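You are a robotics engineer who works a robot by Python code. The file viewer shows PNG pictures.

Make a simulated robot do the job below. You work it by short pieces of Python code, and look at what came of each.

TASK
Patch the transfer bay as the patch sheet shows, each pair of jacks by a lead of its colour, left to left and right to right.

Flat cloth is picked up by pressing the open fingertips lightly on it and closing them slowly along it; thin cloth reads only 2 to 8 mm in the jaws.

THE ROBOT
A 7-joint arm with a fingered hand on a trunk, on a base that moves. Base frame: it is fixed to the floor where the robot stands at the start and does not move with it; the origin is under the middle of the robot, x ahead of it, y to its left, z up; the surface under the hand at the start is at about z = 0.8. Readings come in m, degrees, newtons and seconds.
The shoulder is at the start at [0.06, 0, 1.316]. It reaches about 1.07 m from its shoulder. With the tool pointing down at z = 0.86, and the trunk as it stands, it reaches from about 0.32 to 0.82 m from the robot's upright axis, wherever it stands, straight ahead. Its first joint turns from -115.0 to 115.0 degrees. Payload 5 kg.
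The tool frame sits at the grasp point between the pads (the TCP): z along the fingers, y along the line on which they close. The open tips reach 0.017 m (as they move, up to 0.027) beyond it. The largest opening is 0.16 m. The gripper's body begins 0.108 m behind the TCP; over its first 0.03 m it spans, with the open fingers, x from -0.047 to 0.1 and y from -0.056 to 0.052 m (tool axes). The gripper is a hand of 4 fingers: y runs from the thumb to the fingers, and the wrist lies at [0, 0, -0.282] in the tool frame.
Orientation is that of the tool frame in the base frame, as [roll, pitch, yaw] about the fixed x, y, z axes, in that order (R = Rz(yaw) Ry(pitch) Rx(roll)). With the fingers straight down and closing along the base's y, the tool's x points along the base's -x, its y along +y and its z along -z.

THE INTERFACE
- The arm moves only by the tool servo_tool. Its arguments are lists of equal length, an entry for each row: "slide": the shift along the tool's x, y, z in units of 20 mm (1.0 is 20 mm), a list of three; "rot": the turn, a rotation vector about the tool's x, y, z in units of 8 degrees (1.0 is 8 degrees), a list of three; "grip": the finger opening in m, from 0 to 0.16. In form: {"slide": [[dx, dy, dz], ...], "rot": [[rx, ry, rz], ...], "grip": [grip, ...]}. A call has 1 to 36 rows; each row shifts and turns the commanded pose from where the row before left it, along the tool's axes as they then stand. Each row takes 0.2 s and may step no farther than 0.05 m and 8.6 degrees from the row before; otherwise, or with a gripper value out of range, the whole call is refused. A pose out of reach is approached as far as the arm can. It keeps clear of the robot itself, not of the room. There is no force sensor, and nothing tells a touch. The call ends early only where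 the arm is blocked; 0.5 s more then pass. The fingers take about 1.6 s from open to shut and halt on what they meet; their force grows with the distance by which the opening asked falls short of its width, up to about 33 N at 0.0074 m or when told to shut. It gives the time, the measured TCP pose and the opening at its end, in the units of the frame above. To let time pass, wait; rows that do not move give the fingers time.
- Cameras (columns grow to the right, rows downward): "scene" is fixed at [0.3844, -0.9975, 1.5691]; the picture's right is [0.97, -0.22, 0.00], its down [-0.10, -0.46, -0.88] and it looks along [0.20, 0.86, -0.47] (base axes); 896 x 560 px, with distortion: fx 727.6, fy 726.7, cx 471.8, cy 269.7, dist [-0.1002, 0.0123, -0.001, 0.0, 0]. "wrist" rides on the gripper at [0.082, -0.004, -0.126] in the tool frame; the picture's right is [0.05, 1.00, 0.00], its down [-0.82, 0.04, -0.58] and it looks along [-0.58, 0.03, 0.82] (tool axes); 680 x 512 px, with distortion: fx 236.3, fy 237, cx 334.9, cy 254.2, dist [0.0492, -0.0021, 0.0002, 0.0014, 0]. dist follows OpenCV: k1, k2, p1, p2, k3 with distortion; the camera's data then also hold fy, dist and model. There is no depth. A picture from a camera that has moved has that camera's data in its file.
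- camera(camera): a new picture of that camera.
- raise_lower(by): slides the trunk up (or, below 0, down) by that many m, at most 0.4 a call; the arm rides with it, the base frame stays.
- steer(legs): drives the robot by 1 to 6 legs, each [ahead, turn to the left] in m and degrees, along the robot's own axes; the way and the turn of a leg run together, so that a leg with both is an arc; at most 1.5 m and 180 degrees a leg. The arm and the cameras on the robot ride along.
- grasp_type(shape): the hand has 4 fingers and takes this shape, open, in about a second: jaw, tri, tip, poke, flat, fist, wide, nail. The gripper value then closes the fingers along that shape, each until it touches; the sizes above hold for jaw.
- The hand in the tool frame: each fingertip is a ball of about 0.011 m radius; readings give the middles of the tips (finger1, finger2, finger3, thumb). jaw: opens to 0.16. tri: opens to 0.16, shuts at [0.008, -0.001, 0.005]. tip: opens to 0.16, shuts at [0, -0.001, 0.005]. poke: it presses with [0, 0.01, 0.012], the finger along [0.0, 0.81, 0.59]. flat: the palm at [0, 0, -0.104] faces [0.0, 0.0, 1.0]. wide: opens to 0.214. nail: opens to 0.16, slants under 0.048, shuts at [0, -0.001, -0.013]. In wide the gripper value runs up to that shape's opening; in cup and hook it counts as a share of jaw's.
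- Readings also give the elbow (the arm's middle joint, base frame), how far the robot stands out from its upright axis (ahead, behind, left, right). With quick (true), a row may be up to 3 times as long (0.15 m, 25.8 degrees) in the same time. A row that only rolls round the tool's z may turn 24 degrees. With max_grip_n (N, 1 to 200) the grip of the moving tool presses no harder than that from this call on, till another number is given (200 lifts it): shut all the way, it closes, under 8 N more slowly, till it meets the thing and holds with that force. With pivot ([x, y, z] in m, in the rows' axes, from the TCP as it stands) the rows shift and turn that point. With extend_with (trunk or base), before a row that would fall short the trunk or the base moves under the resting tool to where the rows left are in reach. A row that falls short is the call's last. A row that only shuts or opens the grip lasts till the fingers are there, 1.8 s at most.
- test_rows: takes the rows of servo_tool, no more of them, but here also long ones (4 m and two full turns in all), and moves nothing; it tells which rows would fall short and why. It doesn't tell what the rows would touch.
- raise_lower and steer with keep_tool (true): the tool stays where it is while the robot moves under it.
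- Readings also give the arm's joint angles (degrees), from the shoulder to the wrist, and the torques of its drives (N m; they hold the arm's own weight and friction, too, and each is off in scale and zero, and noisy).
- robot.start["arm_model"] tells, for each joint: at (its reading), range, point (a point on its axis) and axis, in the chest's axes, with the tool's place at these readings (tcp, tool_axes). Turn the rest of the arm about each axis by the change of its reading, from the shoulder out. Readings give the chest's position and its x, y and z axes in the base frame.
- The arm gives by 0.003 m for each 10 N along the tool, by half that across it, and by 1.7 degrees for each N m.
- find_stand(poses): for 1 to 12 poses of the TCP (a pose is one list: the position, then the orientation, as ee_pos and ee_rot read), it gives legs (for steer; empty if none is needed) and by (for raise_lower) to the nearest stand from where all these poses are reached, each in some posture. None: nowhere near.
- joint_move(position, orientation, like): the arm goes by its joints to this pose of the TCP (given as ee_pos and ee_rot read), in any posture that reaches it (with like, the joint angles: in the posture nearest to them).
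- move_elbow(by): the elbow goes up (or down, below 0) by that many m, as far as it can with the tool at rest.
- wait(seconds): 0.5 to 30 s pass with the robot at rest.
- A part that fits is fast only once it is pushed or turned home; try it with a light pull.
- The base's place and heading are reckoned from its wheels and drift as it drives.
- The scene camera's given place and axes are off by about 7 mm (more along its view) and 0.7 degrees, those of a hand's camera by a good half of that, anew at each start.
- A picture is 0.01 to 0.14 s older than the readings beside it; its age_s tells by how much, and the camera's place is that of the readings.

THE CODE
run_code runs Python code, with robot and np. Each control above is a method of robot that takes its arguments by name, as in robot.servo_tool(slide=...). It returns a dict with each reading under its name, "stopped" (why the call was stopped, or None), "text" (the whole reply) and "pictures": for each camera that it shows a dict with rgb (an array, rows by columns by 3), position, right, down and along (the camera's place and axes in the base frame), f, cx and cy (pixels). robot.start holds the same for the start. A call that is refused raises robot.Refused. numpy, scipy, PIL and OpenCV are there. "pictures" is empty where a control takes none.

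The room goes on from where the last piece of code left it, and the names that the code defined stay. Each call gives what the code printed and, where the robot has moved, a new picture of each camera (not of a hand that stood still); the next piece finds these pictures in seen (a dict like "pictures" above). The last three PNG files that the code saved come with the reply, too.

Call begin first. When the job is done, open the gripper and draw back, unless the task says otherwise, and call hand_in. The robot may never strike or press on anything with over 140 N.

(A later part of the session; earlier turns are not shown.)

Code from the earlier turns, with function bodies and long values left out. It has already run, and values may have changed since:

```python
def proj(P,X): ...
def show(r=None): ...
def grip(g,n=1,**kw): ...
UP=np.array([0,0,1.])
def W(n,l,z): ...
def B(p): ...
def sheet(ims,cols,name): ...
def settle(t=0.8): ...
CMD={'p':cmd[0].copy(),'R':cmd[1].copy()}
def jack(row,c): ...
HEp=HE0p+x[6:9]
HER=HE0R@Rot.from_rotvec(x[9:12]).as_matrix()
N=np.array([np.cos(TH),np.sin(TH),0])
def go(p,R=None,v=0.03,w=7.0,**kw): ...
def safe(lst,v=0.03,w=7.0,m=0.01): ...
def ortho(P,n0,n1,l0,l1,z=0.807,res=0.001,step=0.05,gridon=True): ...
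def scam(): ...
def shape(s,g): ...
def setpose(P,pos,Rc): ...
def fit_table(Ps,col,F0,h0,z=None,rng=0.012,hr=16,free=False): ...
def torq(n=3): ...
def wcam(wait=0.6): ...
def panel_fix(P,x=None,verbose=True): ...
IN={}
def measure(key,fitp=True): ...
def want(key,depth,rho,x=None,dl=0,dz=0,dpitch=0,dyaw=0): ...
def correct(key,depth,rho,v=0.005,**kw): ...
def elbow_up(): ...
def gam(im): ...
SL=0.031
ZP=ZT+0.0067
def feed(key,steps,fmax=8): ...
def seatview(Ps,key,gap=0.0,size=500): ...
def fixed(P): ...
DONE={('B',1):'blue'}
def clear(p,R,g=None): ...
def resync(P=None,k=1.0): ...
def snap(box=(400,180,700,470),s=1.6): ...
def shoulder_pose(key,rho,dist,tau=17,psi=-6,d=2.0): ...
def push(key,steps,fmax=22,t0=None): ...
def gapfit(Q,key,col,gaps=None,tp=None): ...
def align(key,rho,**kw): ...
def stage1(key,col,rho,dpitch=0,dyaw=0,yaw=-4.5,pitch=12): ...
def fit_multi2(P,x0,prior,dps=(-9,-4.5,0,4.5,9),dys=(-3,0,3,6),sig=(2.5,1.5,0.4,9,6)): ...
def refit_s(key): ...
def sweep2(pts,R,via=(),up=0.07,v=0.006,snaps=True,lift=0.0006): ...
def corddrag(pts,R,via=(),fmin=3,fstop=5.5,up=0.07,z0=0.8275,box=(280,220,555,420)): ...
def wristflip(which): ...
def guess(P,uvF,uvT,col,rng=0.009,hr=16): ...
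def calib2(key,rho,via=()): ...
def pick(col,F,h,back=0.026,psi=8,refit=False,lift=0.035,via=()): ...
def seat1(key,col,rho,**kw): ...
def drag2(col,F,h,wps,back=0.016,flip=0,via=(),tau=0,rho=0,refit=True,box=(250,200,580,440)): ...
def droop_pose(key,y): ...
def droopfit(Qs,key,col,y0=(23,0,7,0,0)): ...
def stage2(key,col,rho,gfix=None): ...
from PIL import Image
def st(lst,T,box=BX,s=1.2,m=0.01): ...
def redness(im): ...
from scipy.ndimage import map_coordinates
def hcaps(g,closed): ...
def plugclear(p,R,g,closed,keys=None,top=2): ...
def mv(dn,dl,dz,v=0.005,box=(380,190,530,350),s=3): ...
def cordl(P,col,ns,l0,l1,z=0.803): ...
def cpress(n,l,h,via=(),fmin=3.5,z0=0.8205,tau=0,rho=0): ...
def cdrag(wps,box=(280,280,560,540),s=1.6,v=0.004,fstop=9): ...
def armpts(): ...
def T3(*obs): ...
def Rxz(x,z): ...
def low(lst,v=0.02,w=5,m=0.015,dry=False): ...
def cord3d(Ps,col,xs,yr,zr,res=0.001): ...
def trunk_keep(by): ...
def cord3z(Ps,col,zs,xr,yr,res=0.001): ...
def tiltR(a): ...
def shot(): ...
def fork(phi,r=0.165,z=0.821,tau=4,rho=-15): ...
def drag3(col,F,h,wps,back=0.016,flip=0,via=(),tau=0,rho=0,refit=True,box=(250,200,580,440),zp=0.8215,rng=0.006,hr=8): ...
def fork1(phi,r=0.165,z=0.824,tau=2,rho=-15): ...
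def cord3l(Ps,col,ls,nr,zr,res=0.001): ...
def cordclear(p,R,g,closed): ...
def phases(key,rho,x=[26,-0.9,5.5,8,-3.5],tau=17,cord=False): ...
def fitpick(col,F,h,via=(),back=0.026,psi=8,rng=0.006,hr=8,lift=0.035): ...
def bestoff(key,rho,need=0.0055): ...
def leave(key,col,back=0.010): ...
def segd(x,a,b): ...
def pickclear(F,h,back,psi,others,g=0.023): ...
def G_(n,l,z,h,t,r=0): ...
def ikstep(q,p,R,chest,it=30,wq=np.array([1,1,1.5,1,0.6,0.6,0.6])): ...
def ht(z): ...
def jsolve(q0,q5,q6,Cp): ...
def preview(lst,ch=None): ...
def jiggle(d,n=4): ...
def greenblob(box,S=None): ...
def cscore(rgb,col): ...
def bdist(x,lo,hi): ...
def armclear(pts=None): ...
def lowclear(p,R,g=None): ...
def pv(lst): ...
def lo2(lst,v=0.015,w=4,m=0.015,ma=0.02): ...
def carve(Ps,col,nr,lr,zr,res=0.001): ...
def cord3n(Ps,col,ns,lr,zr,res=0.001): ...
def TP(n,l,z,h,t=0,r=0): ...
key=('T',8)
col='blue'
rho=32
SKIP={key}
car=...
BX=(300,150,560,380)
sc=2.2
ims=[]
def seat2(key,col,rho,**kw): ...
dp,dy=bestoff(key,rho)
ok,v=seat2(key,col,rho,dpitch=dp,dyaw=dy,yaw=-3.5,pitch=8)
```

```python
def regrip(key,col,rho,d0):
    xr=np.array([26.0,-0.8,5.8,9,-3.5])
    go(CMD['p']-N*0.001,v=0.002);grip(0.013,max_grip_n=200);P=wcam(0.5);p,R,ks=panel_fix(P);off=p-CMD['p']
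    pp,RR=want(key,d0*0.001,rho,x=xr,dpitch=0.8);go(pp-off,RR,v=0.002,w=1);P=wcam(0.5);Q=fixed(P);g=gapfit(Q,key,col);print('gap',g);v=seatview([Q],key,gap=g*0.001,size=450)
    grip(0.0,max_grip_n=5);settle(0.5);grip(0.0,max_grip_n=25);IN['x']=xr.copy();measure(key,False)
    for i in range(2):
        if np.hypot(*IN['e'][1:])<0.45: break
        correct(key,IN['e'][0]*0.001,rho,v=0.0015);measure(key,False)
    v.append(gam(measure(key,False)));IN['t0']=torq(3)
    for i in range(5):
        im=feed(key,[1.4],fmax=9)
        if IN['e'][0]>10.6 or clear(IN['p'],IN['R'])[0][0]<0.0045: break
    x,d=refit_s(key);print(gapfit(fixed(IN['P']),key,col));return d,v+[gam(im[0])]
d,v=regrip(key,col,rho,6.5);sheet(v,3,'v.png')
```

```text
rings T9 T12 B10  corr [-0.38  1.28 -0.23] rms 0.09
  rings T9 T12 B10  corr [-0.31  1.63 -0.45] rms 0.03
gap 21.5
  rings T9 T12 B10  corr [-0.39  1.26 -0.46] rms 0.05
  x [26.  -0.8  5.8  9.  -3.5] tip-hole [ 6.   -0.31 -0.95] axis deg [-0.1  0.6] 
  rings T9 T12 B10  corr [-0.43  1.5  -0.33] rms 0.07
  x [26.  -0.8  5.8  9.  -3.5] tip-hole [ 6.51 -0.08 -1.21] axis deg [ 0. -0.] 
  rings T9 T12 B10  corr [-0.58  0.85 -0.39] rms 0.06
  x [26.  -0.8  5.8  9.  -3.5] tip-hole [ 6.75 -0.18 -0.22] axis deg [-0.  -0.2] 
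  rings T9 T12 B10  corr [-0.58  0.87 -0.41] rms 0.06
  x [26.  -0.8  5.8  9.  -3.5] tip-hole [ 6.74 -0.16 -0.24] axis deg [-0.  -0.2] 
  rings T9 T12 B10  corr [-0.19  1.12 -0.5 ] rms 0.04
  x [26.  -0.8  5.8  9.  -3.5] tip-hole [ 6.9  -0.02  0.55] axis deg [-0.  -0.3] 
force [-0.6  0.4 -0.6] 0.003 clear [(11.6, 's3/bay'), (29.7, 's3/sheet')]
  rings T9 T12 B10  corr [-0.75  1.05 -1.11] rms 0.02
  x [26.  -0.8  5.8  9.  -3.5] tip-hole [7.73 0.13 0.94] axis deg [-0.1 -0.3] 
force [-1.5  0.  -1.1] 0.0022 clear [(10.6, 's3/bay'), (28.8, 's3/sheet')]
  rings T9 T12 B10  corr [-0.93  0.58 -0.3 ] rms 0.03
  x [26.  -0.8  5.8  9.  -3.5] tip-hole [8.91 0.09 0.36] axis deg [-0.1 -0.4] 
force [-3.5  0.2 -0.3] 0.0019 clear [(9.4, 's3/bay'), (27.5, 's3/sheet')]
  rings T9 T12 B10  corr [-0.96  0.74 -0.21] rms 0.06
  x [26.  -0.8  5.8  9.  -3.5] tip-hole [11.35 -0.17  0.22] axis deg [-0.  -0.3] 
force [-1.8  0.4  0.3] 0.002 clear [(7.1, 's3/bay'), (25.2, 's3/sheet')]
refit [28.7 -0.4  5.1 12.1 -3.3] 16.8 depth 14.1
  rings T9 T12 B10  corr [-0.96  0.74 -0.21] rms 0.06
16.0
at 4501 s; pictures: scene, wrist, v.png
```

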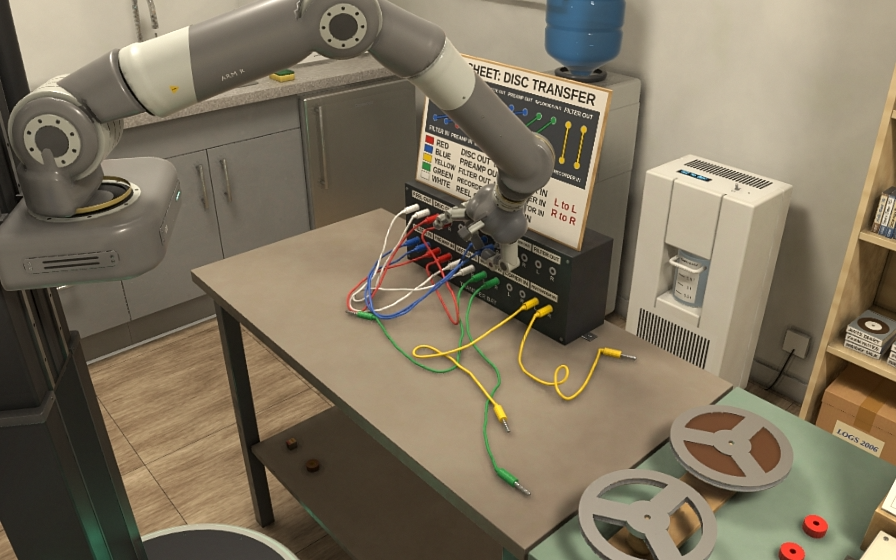

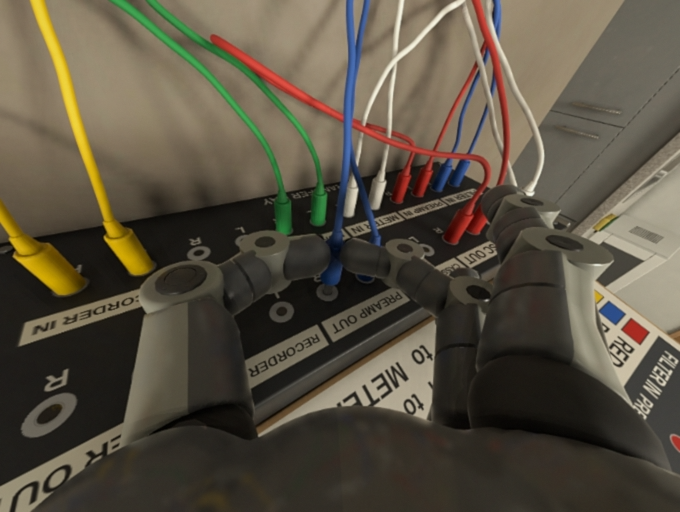

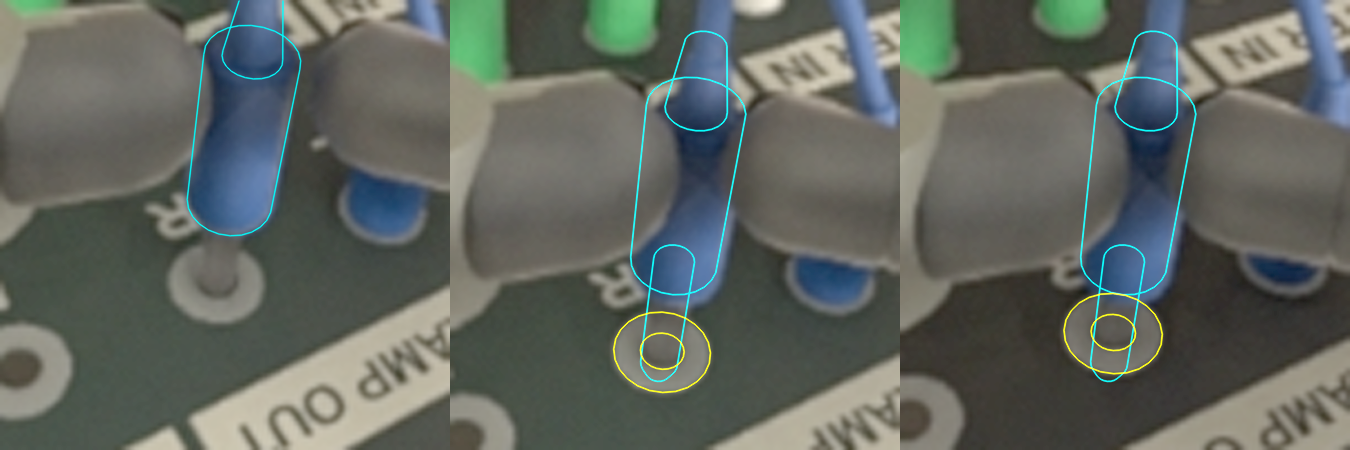

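```python
go(CMD['p']-N*0.0006);grip(0.013,max_grip_n=200);P=wcam();g=gapfit(fixed(P),key,col);print(g)
assert g<=21
ok,v=stage2(key,col,rho,gfix=min(g,19)); print(ok, DONE.get(key)); sheet(v,4,'v.png')
```

```text
rings T9 T12 B10  corr [-0.8   0.42 -0.9 ] rms 0.08
15.5
  rings T9 T12 B10  corr [-0.31  0.42 -0.43] rms 0.1
  rings T9 T12 B10  corr [-0.42  0.82 -0.17] rms 0.05
gap 16.0 off [-0.6208  0.4859 -0.6465]
  rings T9 T12 B10  corr [-0.06  1.4  -1.14] rms 0.04
pinch [-56.4  -0.7   1.6] 0.0
  pinch [-53.9  -0.9   1.3] f [-2.   0.2  1.1] w 0.0 clr [(19, 's3/bay')] 3
  pinch [-52.6  -0.5   0.6] f [-5.9  0.   0.3] w 0.0 clr [(18, 's3/bay')] 4
  pinch [-51.8  -0.7   0.5] f [-10.4   0.9   1. ] w 0.0 clr [(17, 's3/bay')] 4
  pinch [-50.4  -0.6   0.5] f [-14.6   0.5   1.2] w 0.0 clr [(15, 's3/bay')] 4
  pinch [-46.   -1.    0.9] f [-12.7   2.6   0.8] w 0.0 clr [(11, 's3/bay')] 5
  pinch [-42.9  -0.8   0.8] f [-13.1   2.2   1.1] w 0.0 clr [(8, 's3/bay')] 5
  pinch [-42.2  -0.7   0.5] f [-15.9   2.1   2.6] w 0.0 clr [(7, 's3/bay')] 5
  rings T5 T6 T9 B9 B10  corr [ 0.07  0.54 -0.69] rms 0.04
gap wrist 2.5 scene 4.0
True blue
at 4531 s; pictures: scene, wrist, v.png
```

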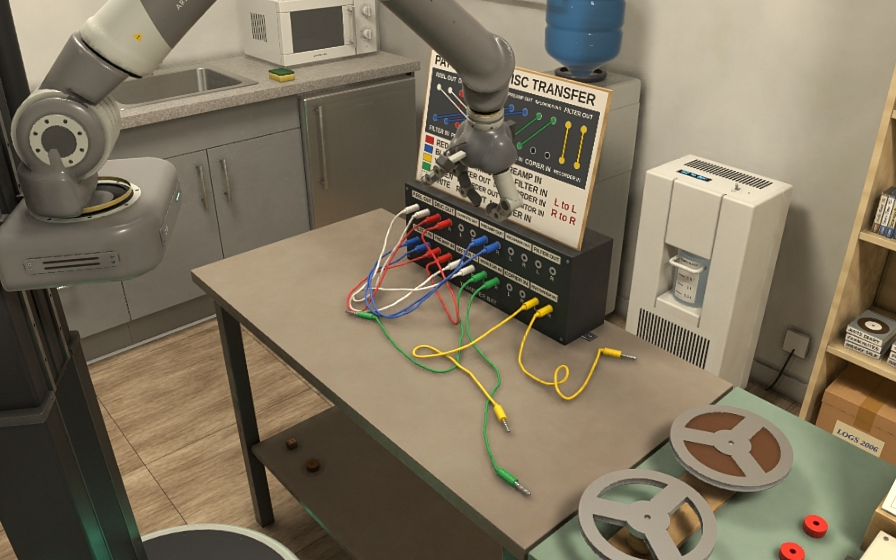

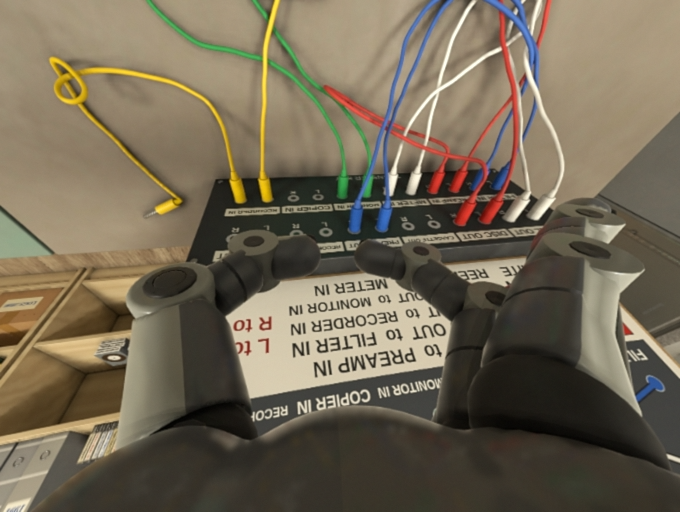

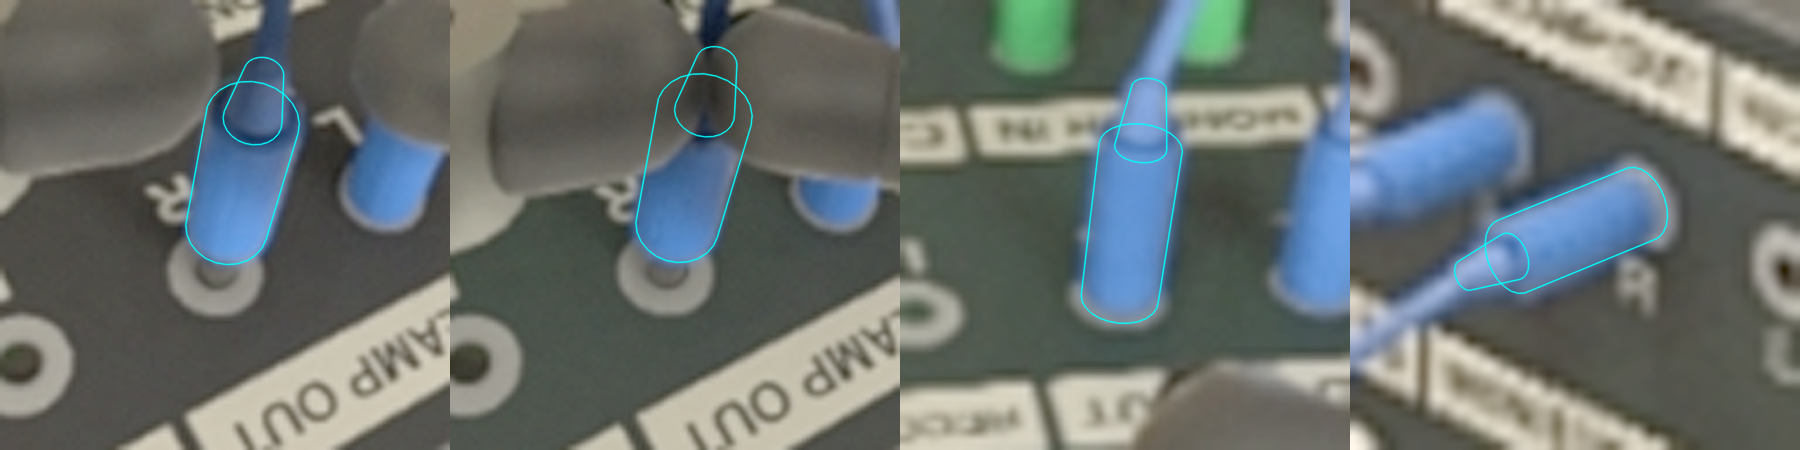

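```python
def repush(key,col,rho,gap=2.0,fend=20):
    SKIP.add(key);grip(0.019,max_grip_n=200)
    pp,RR=shoulder_pose(key,rho,SL+gap*0.001+0.011,d=1.5)
    safe([(pp-RR[:,2]*0.045-N*0.02,RR),(pp-RR[:,2]*0.025-N*0.004,RR)],v=0.012,m=0.004);P=wcam();p,R,ks=panel_fix(P);off=p-CMD['p']
    go(pp-off-N*0.002,RR,v=0.004);P=wcam();p,R,ks=panel_fix(P);off=p-CMD['p'];v=seatview([setpose(P,p+R@HEp,R@HER)],key,size=450);go(pp-off,RR,v=0.003)
    grip(0.0,max_grip_n=22);P=wcam();Q=fixed(P);v+=seatview([Q],key,size=450);t0=torq(3);log=[]
    for i in range(10):
        Q,l=push(key,[2],fmax=40,t0=t0);log+=l;e,f=log[-1]
        if len(log)>1 and -f>fend and e-log[-2][0]<0.6: break
        if -f>27 or e>-38.5: break
    return v+leave(key,col)
v=repush(key,col,rho);sheet(v,4,'v.png')
```

```text
  rings T5 T12 B9 B10  corr [-0.62  0.83 -0.58] rms 0.1
  rings T9 T12 B10  corr [-0.91  0.82 -0.5 ] rms 0.04
  rings T5 T9 T12 B9 B10  corr [ 0.44  0.69 -0.36] rms 0.08
  pinch [-44.1  -0.3   0.1] f [-2.8  0.4  0.3] w 0.0 clr [(10, 's3/bay')] 5
  pinch [-43.8  -0.5   0.2] f [-8.3  0.7 -0.4] w 0.0 clr [(10, 's3/bay')] 5
  pinch [-42.    0.1   0.3] f [-8.5  0.5 -0.9] w 0.0 clr [(8, 's3/bay')] 5
  pinch [-41.6  -0.   -0.2] f [-11.7   0.9   0.4] w 0.0 clr [(7, 's3/bay')] 5
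  pinch [-41.2   0.   -0.1] f [-17.1   0.3  -0.3] w 0.0 clr [(7, 's3/bay')] 5
  pinch [-40.9   0.1  -0.6] f [-20.7   0.    2.2] w 0.0001 clr [(6, 's3/bay')] 5
  rings T5 T6 T9 T12 B9 B10  corr [-0.96 -0.04 -0.59] rms 0.03
gap wrist 0.0 scene 1.5
at 4558 s; pictures: scene, wrist, v.png
```

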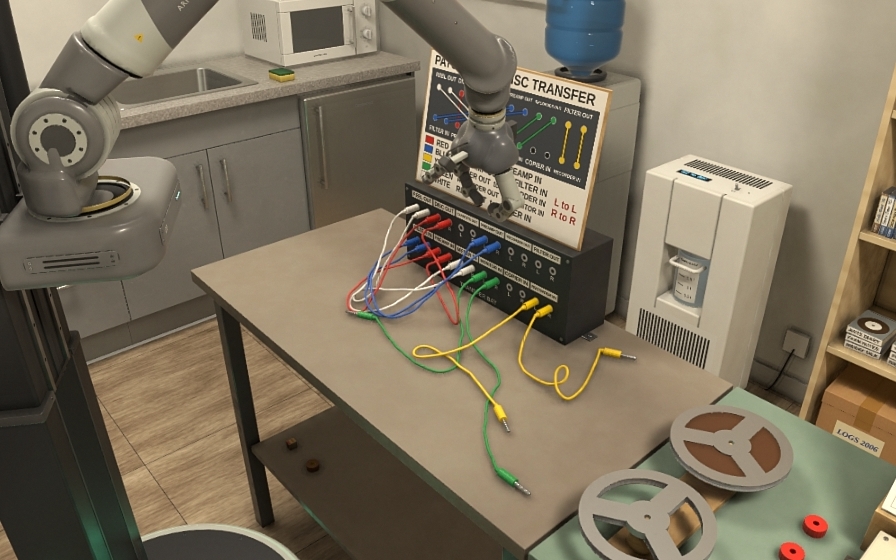

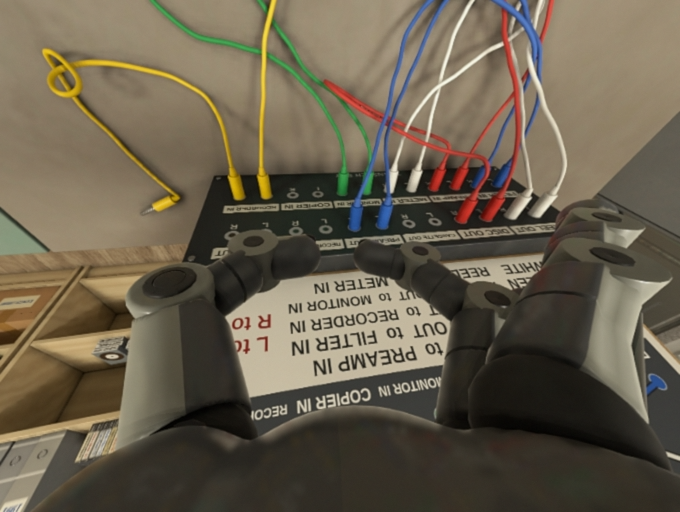

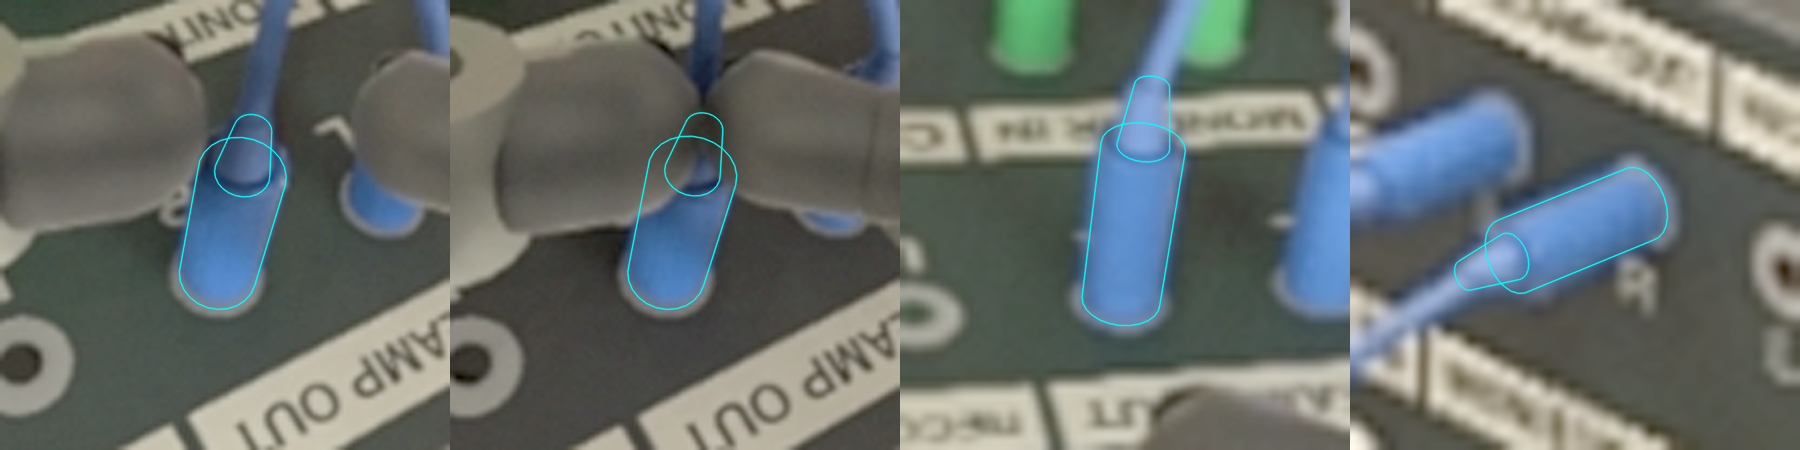

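```python
Qs={}
for l in (-0.29,-0.22,-0.13,-0.05,0.02,0.09):
    safe([G_(0.675,l,1.05,0,0,0)],v=0.02,m=0.008);P=wcam(0.6);Qs[l]=fixed(P)
S=scam()
for k,c in sorted(DONE.items()):
    jl=B(jack(*k))[1];o=[]
    for l,Q in Qs.items():
        if abs(l-jl)<0.12: o.append(gapfit(Q,k,c,gaps=np.arange(-3,8,0.5)))
    print(k,c,o,'scene',gapfit(S,k,c,gaps=np.arange(-3,8,0.5)))
sheet([gam(Qs[l]['rgb'][60:330,140:540]) for l in Qs],3,'v.png')
```

```text
rings T6 B9 B10  corr [-0.42  1.   -1.05] rms 0.06
  rings T5 T6 T10 B9 B10  corr [ 0.08  0.58 -1.24] rms 0.04
  rings T11 T12  corr [-0.92  0.44 -1.37] rms 0.05
  rings T5 T9 T10 T11 T12 B10  corr [-0.48 -0.03 -1.19] rms 0.06
  rings T9 T10 T11 B9 B10  corr [-0.55  0.73 -0.14] rms 0.04
  rings T5 T6 T9 T10  corr [ 0.1   0.82 -0.36] rms 0.03
('B', 1) blue [-0.5, -2.0] scene -1.0
('B', 2) blue [1.5, -0.5, 1.0] scene 7.5
('B', 3) red [0.5, 0.5, 1.0] scene 3.0
('B', 4) red [0.0, 0.5, 0.0] scene 3.0
('B', 5) white [0.0, 1.0, 7.5] scene 0.0
('B', 6) white [0.5, 4.5, 7.5] scene 1.0
('B', 7) green [-3.0, 0.0, 0.0] scene 2.5
('B', 8) green [0.0, 1.5, -0.5] scene 4.5
('B', 11) yellow [1.0, 1.5] scene 0.5
('B', 12) yellow [0.5, 1.0] scene 1.0
('T', 1) white [3.5, 0.5] scene 1.0
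('T', 2) white [3.0, 3.0, 2.0] scene 0.0
('T', 3) red [3.0, 1.5, 7.5] scene 2.5
('T', 4) red [7.5, 7.5, 3.5] scene 2.5
('T', 7) blue [0.0, 0.5, 4.0] scene 1.0
('T', 8) blue [5.0, 2.0, 1.0] scene 1.5
at 4569 s; pictures: scene, wrist, v.png
```

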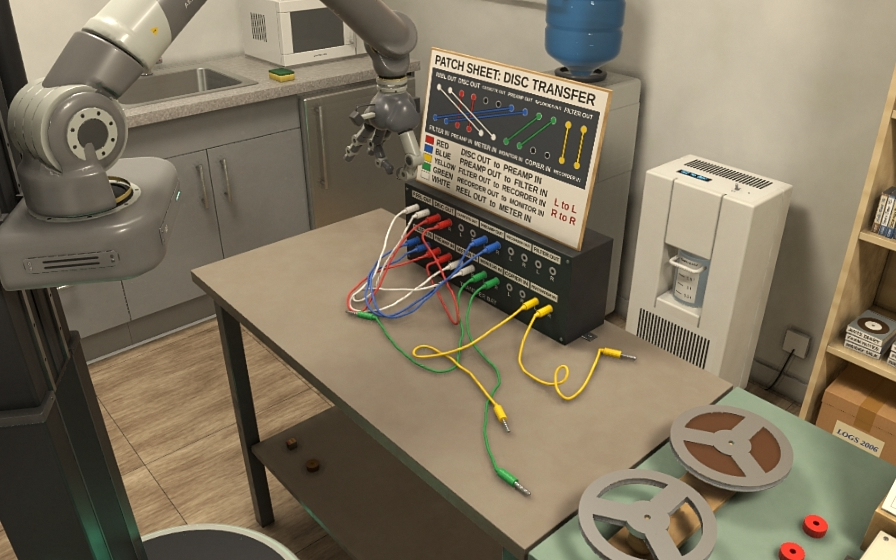

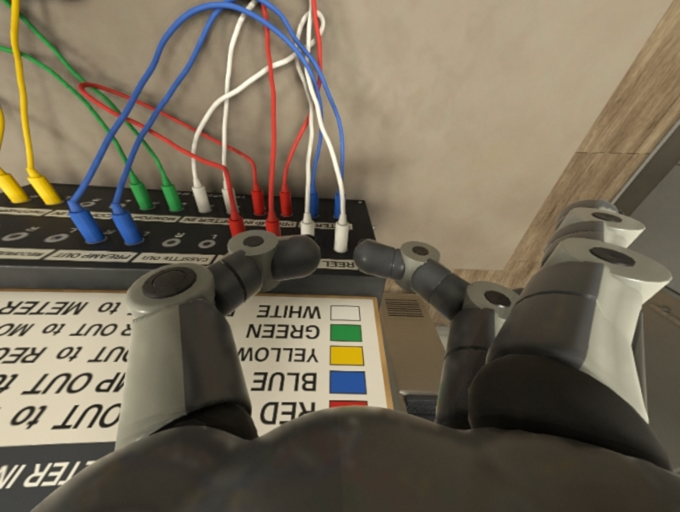

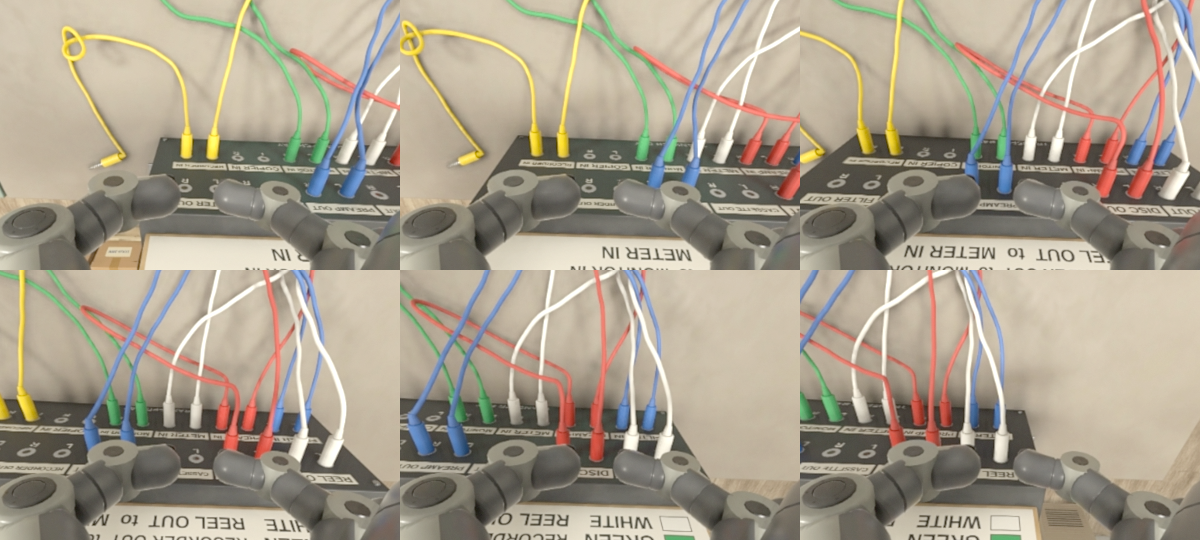

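```python
Qt={};v=[]
for l in (0.085,0.01):
    safe([G_(0.675,l,1.035,0,14,0)],v=0.02,m=0.008);P=wcam(0.6);Qt[l]=fixed(P)
for k in (('T',1),('T',2),('T',3),('T',4)):
    print(k,[gapfit(Q,k,DONE[k],gaps=np.arange(-3,8,0.5)) for Q in Qt.values()])
for Q in Qt.values():
    for k in (('T',4),('T',3),('T',2),('T',1)): v+=seatview([Q],k,size=440)
sheet(v,4,'v.png')
```

```text
rings T5 T6 T9 B10  corr [0.85 0.18 0.19] rms 0.09
  rings T9 T10 T11 B9 B10  corr [-0.31  0.18 -0.75] rms 0.04
('T', 1) [0.5, 0.5]
('T', 2) [2.0, 3.5]
('T', 3) [1.0, 0.0]
('T', 4) [0.5, 0.0]
at 4572 s; pictures: scene, wrist, v.png
```

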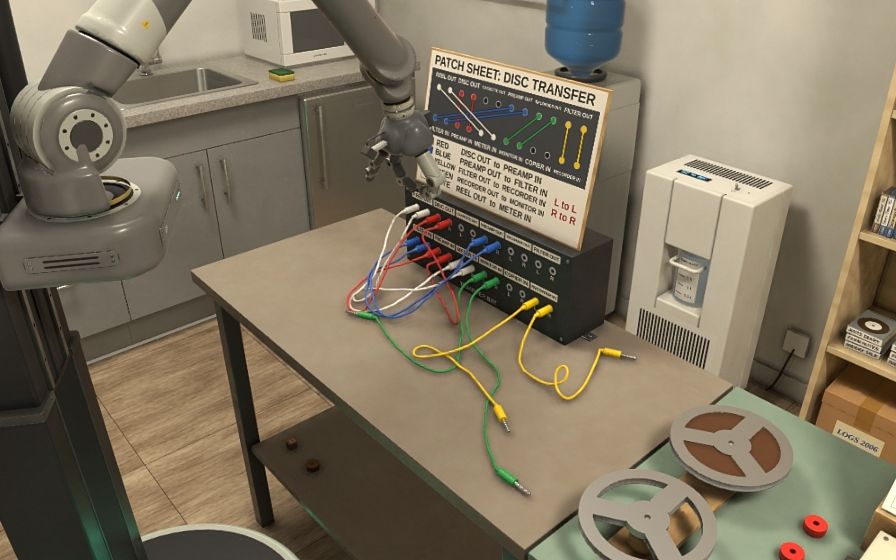

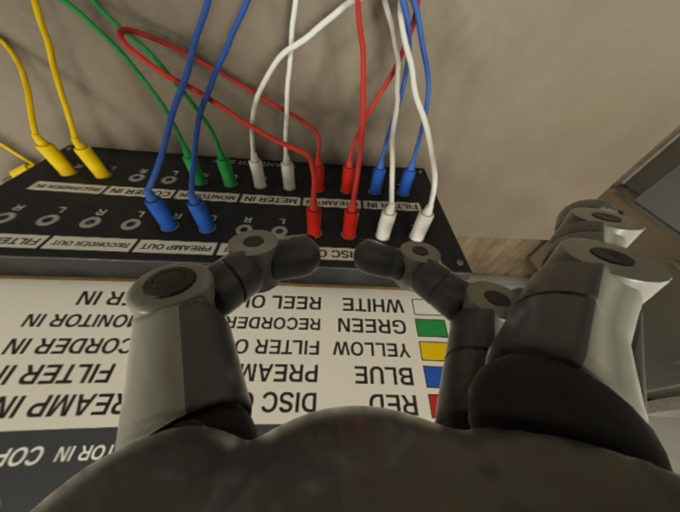

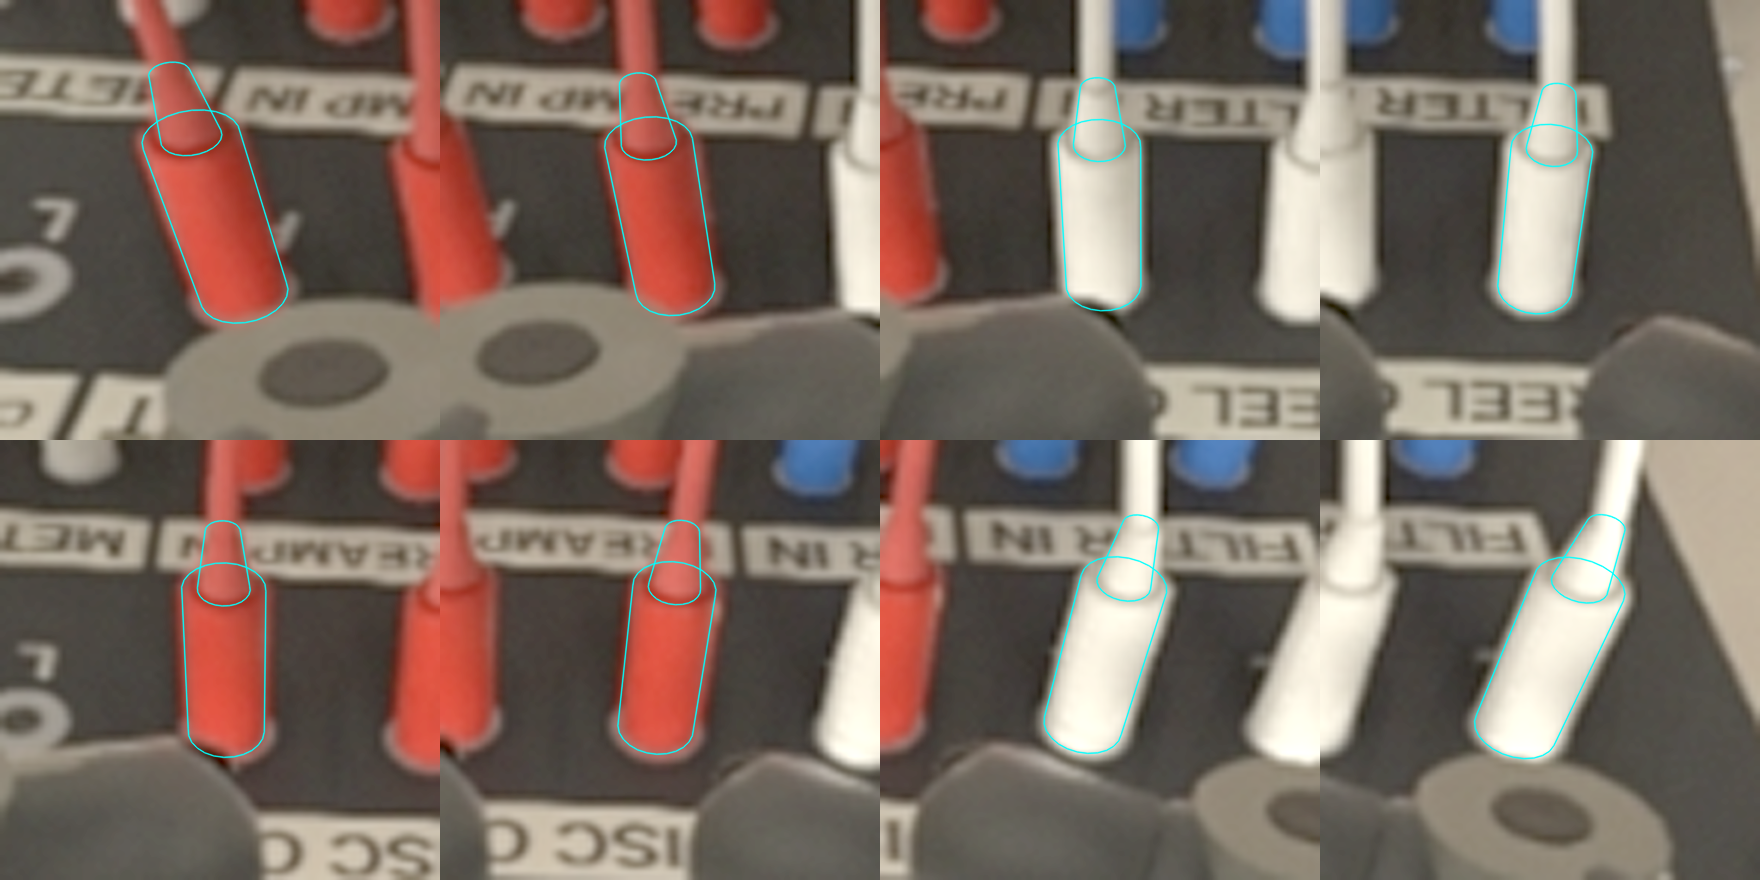

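```python
safe([G_(0.56,-0.05,1.06,-10,3),G_(0.50,-0.14,0.99,-20,0)],v=0.03);Pg=[wcam(0.6)];resync(Pg[-1])
safe([G_(0.53,-0.42,0.98,-80,0)],v=0.03);elbow_up();Pg.append(wcam(0.6));resync(Pg[-1]);show()
sheet([ortho(P_,0.33,0.80,-0.62,0.10,res=0.0008) for P_ in Pg],2,'o.png');sheet([Pg[0]['rgb']],1,'v.png')
```

```text
t 4578.6 p [0.6712, -0.0988, 0.969] [179.8, 0.1, 129.7] g 0.0195 q [1.3, 50.8, -11.4, 87.3, 0.0, 50.1, -71.1]
at 4579 s; pictures: scene, wrist, o.png, v.png
```

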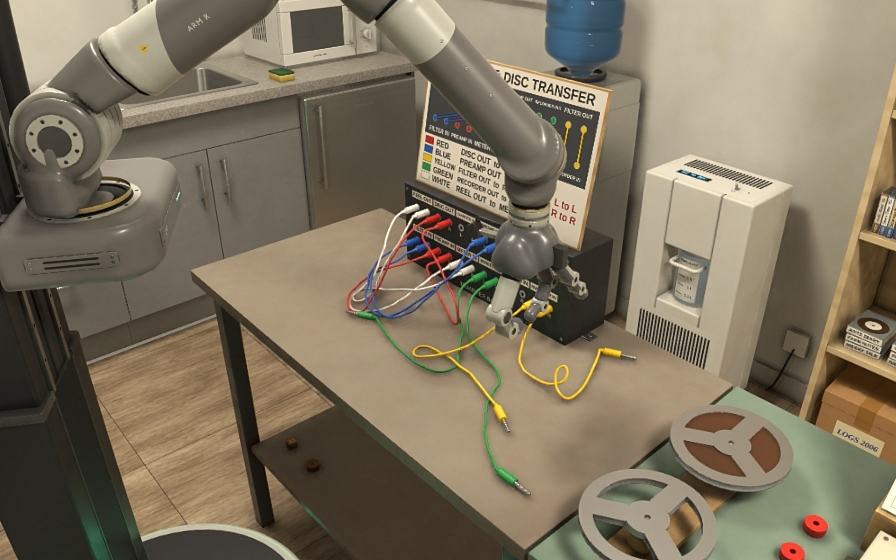

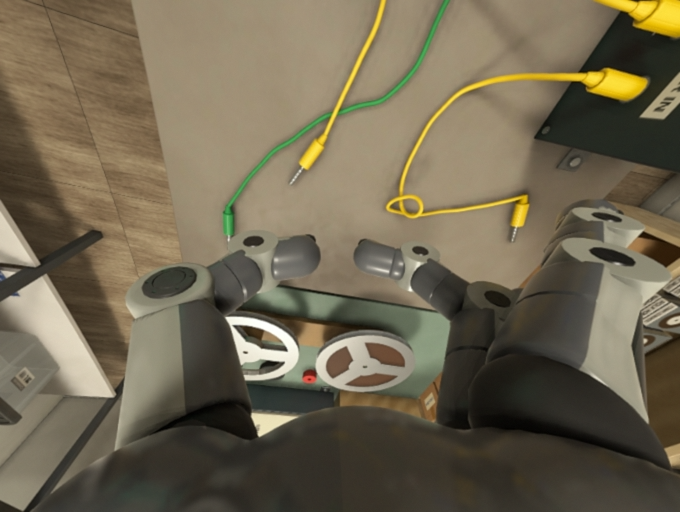

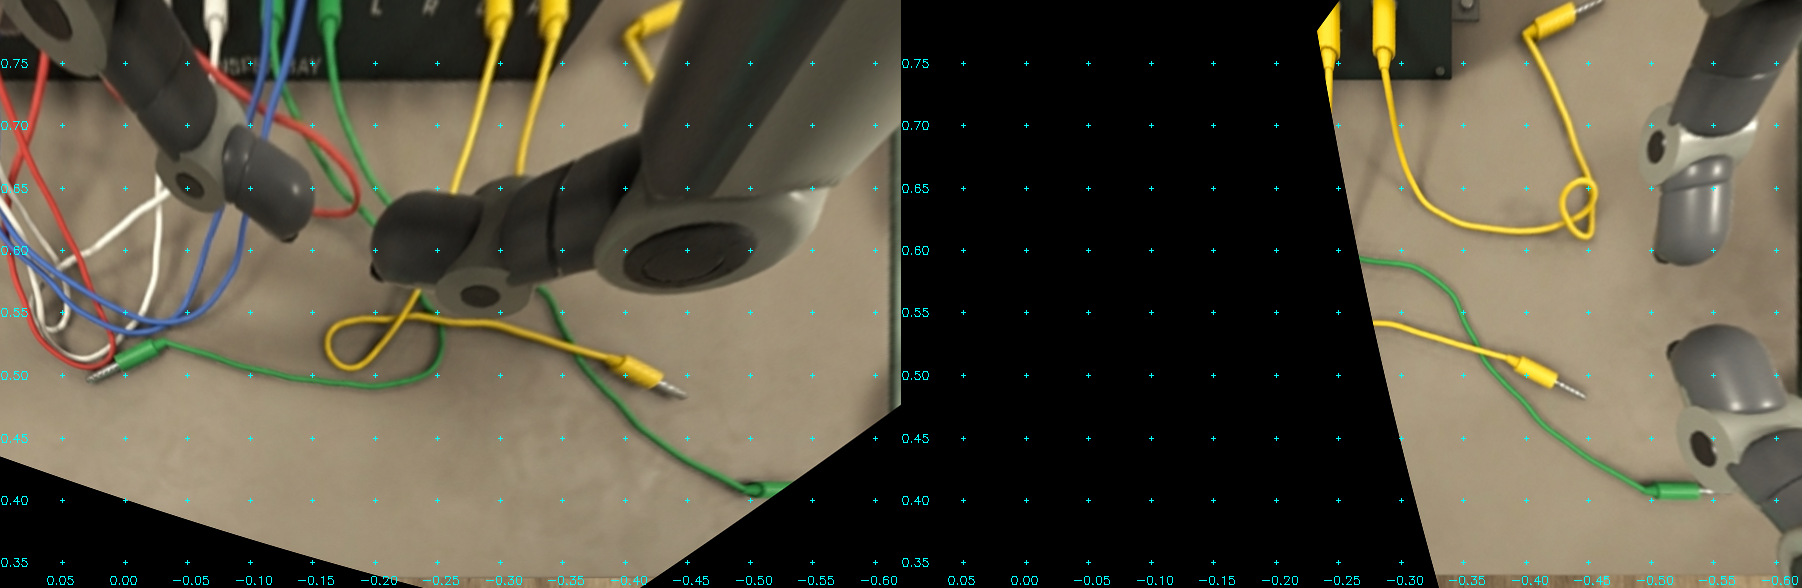

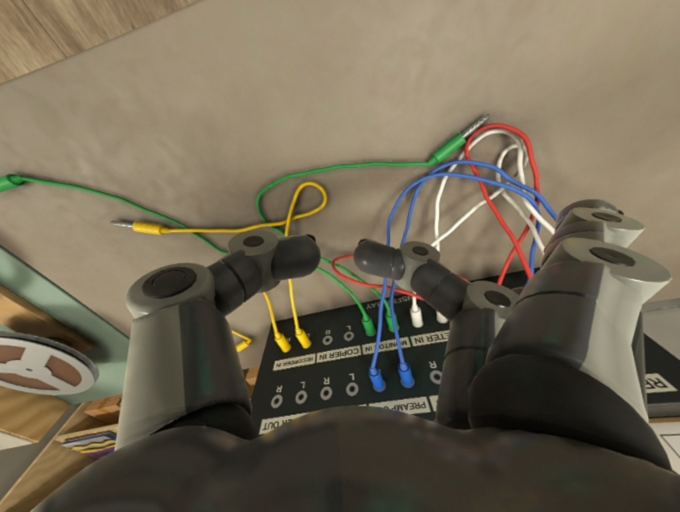

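```python
Fy,hy,c,a=fit_table([Pg[1]],'yellow',W(0.495,-0.422,ZP),-115,rng=0.006,hr=8);print(B(Fy),hy,c)
safe([G_(0.50,-0.30,1.06,-30,0)]);wristflip('neg');shape('tip',0.004)
Fy,hy=drag3('yellow',Fy,hy,[(0.503,-0.455,-98),(0.522,-0.505,-80),(0.548,-0.545,-65)],back=0.014,flip=180,via=[G_(0.49,-0.36,1.0,55,0)],box=(400,300,640,475),rng=0.003,zp=0.8225)
```

```text
[ 0.496  -0.4209  0.8072] -116.60025013103393 -1.5145819743685498
t 4589.0 p [0.4982, 0.0758, 1.0789] [179.8, -0.1, -150.2] g 0.0195 q [-40.8, 24.2, -35.4, 121.7, -145.9, -47.1, 63.3]
look [ 0.4974 -0.4187  0.8072] -116.0 -0.97
press [-0.6  0.5  2.6] 0.8224 0.0042
after [ 0.5459 -0.5541  0.8072] -92.2 -0.72
at 4618 s; pictures: scene, wrist, o.png, v.png
```

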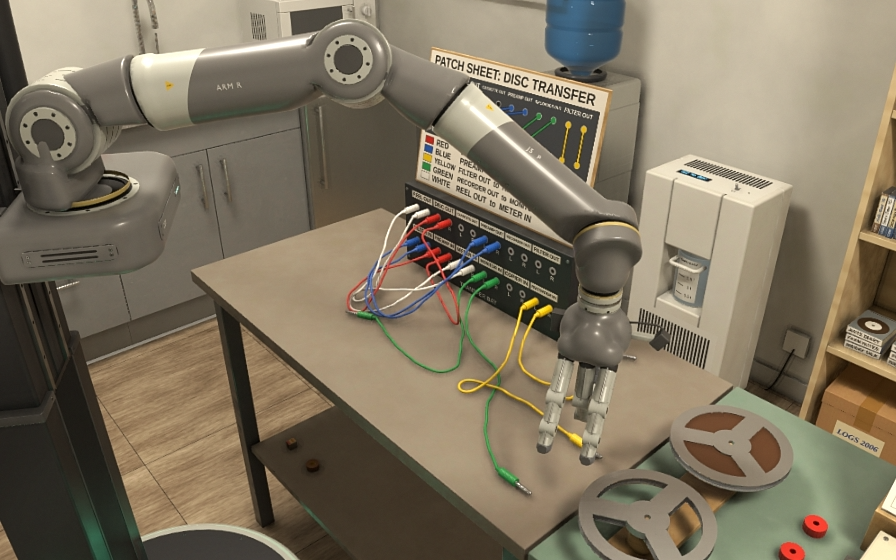

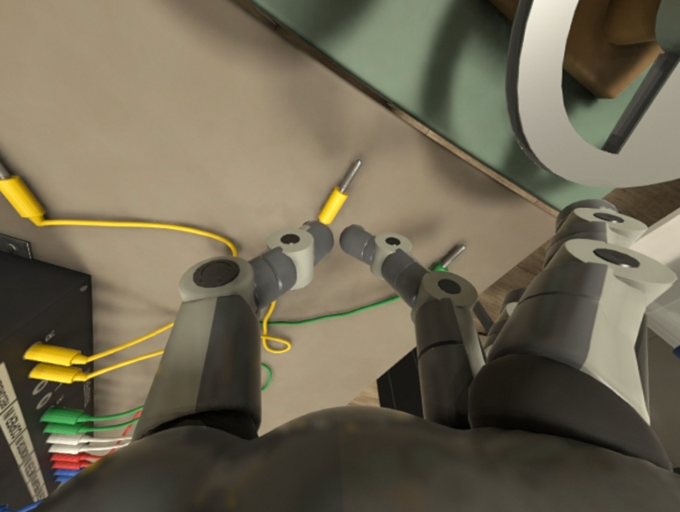

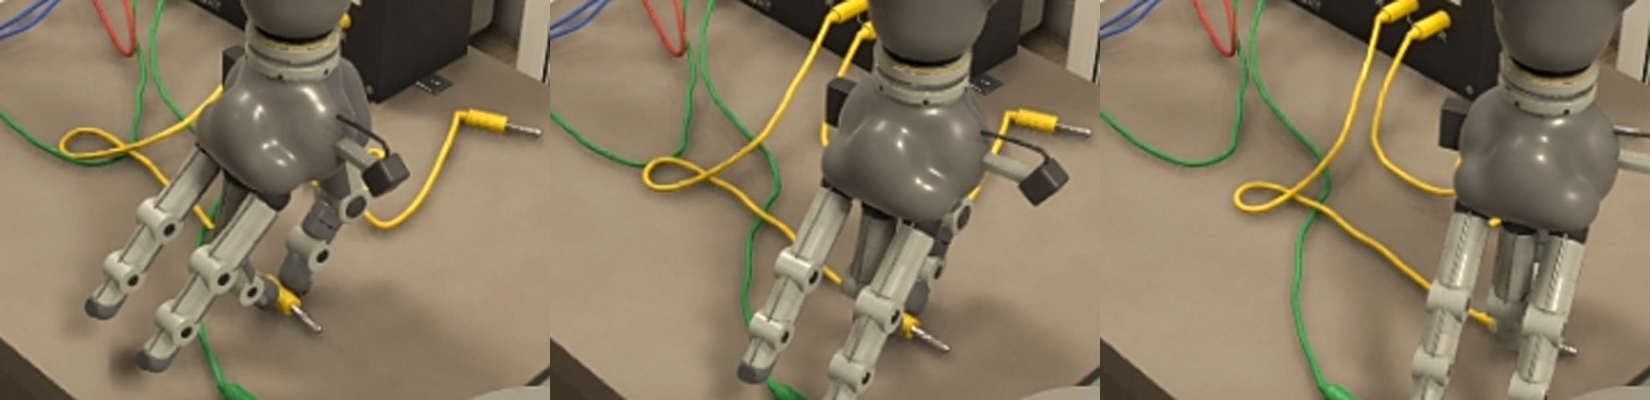

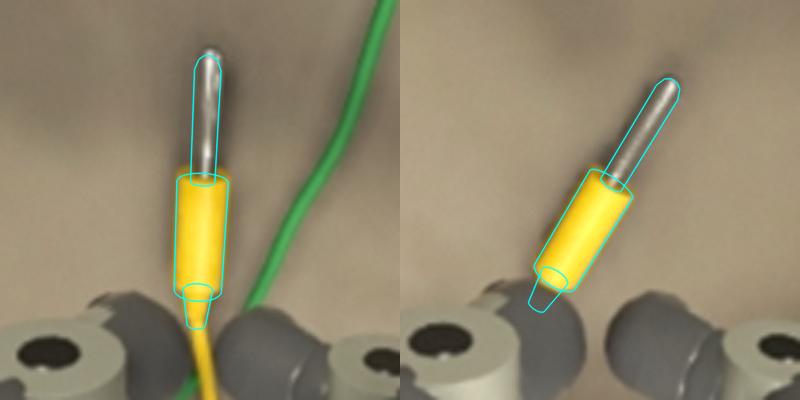

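```python
lst=[TP(0.53,-0.45,0.97,130),TP(0.48,-0.20,0.95,172),TP(0.47,-0.16,0.90,172)];preview(lst);safe(lst,v=0.025,w=8);P=wcam(0.6);resync(P)
def cordn(P,col,ls,n0,n1,z=0.803):
    out=[];sc_=cscore(P['rgb'],col)
    for l in ls:
        ns=np.arange(n0,n1,0.0003);uv=proj(P,np.array([W(n,l,z) for n in ns]))
        w=np.clip(map_coordinates(sc_,[uv[:,1],uv[:,0]],order=1)-0.3,0,None);out.append(float((w*ns).sum()/max(w.sum(),1e-6)))
    return np.round(out,4)
print(cordn(P,'green',[-0.12,-0.135,-0.15,-0.165,-0.18],0.46,0.53))
Image.fromarray(ortho(P,0.38,0.66,-0.36,0.08,res=0.0005)).save('o.png');show()
```

```text
[  -2.   55.  -20.   83. -143.  -54.  -82.] elbow [ 0.34 -0.2   1.5 ] wrist [ 0.53 -0.45  1.26]
   [ -20.   40.  -13.  119. -152.  -28. -115.] elbow [ 0.32 -0.09  1.58] wrist [ 0.48 -0.2   1.24]
   [ -22.   45.  -11.  121. -148.  -19. -119.] elbow [ 0.35 -0.08  1.55] wrist [ 0.47 -0.16  1.19]
every row is in reach
[0.5025 0.4995 0.4983 0.4962 0.495 ]
t 4623.3 p [0.4872, 0.0937, 0.9017] [180.0, -0.2, 21.5] g 0.0045 q [-25.8, 44.6, -14.9, 121.2, -139.3, -21.1, -125.1]
at 4623 s; pictures: scene, wrist, o.png
```

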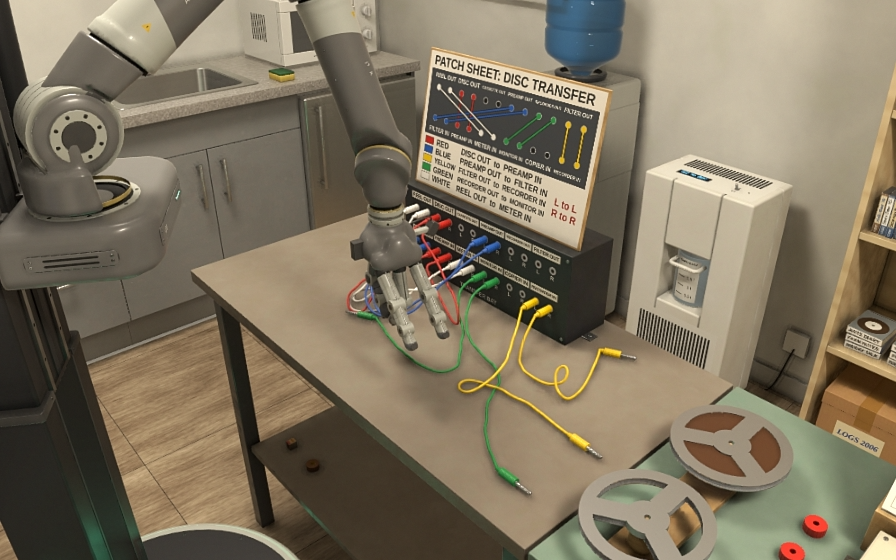

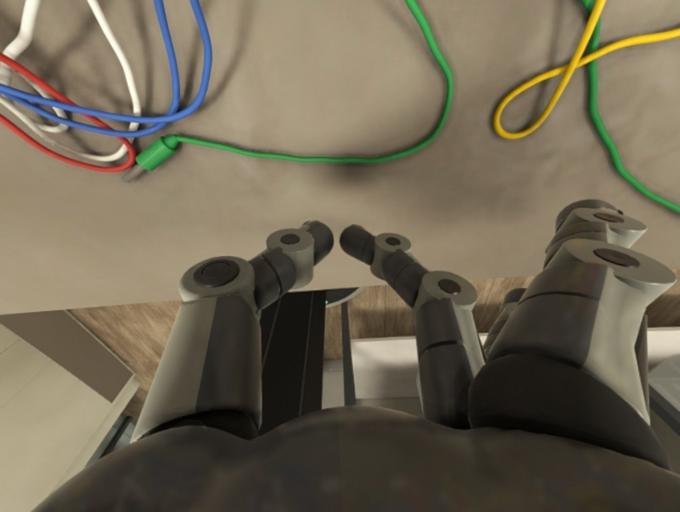

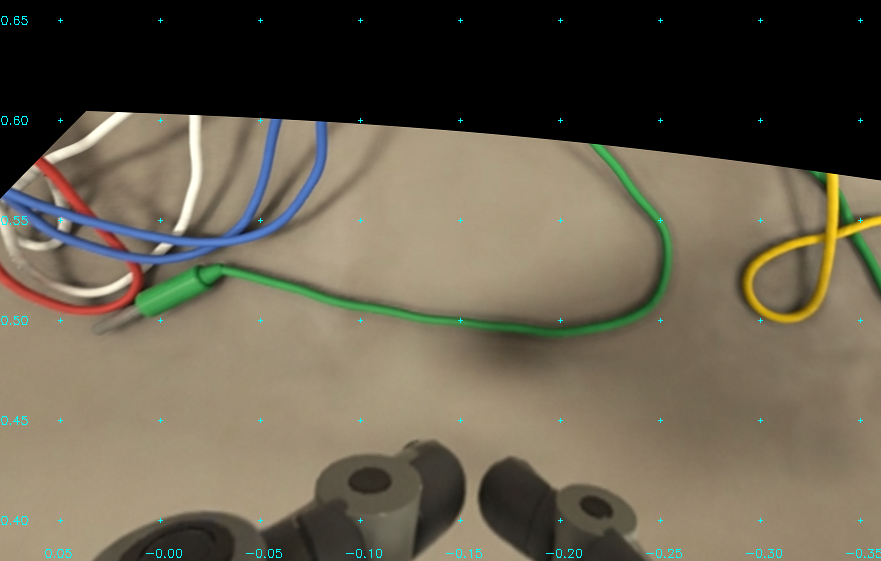

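```python
print(cpress(0.4962,-0.165,173.5,fmin=3.0))
ims=cdrag([(0.478,-0.19,168),(0.46,-0.218,165),(0.445,-0.245,165)],box=(320,270,520,420),s=2.8)
go(CMD['p']+UP*0.006,v=0.003);go(CMD['p']+UP*0.06,v=0.012);safe([TP(0.47,-0.13,0.93,110)],v=0.02);P=wcam(0.6);resync(P)
sheet(ims,3,'v.png');Image.fromarray(ortho(P,0.35,0.66,-0.36,0.08,res=0.0005)).save('o.png')
```

```text
z 0.8273 0.8276 [-0.3 -0.1 -0.3]
  z 0.8261 0.825 [-0.   0.1  0.3]
  z 0.8249 0.825 [ 0.  -0.   0.5]
  z 0.8237 0.825 [-0.1  0.1 -0.2]
  z 0.8225 0.8227 [ 0.2  0.3 -0.8]
  z 0.8213 0.8224 [-0.1  0.2  2.1]
  z 0.8201 0.8219 [-0.4 -0.1  2.1]
  z 0.8189 0.8215 [0.6 1.  6.4]
True
  at (0.478, -0.19, 168) [1.4 2.8 9.1] 0.8219
  at (0.46, -0.218, 165) [3.1 2.5 8.7] 0.8217
  at (0.445, -0.245, 165) [0.6 2.1 8.3] 0.8208
at 4654 s; pictures: scene, wrist, v.png, o.png
```

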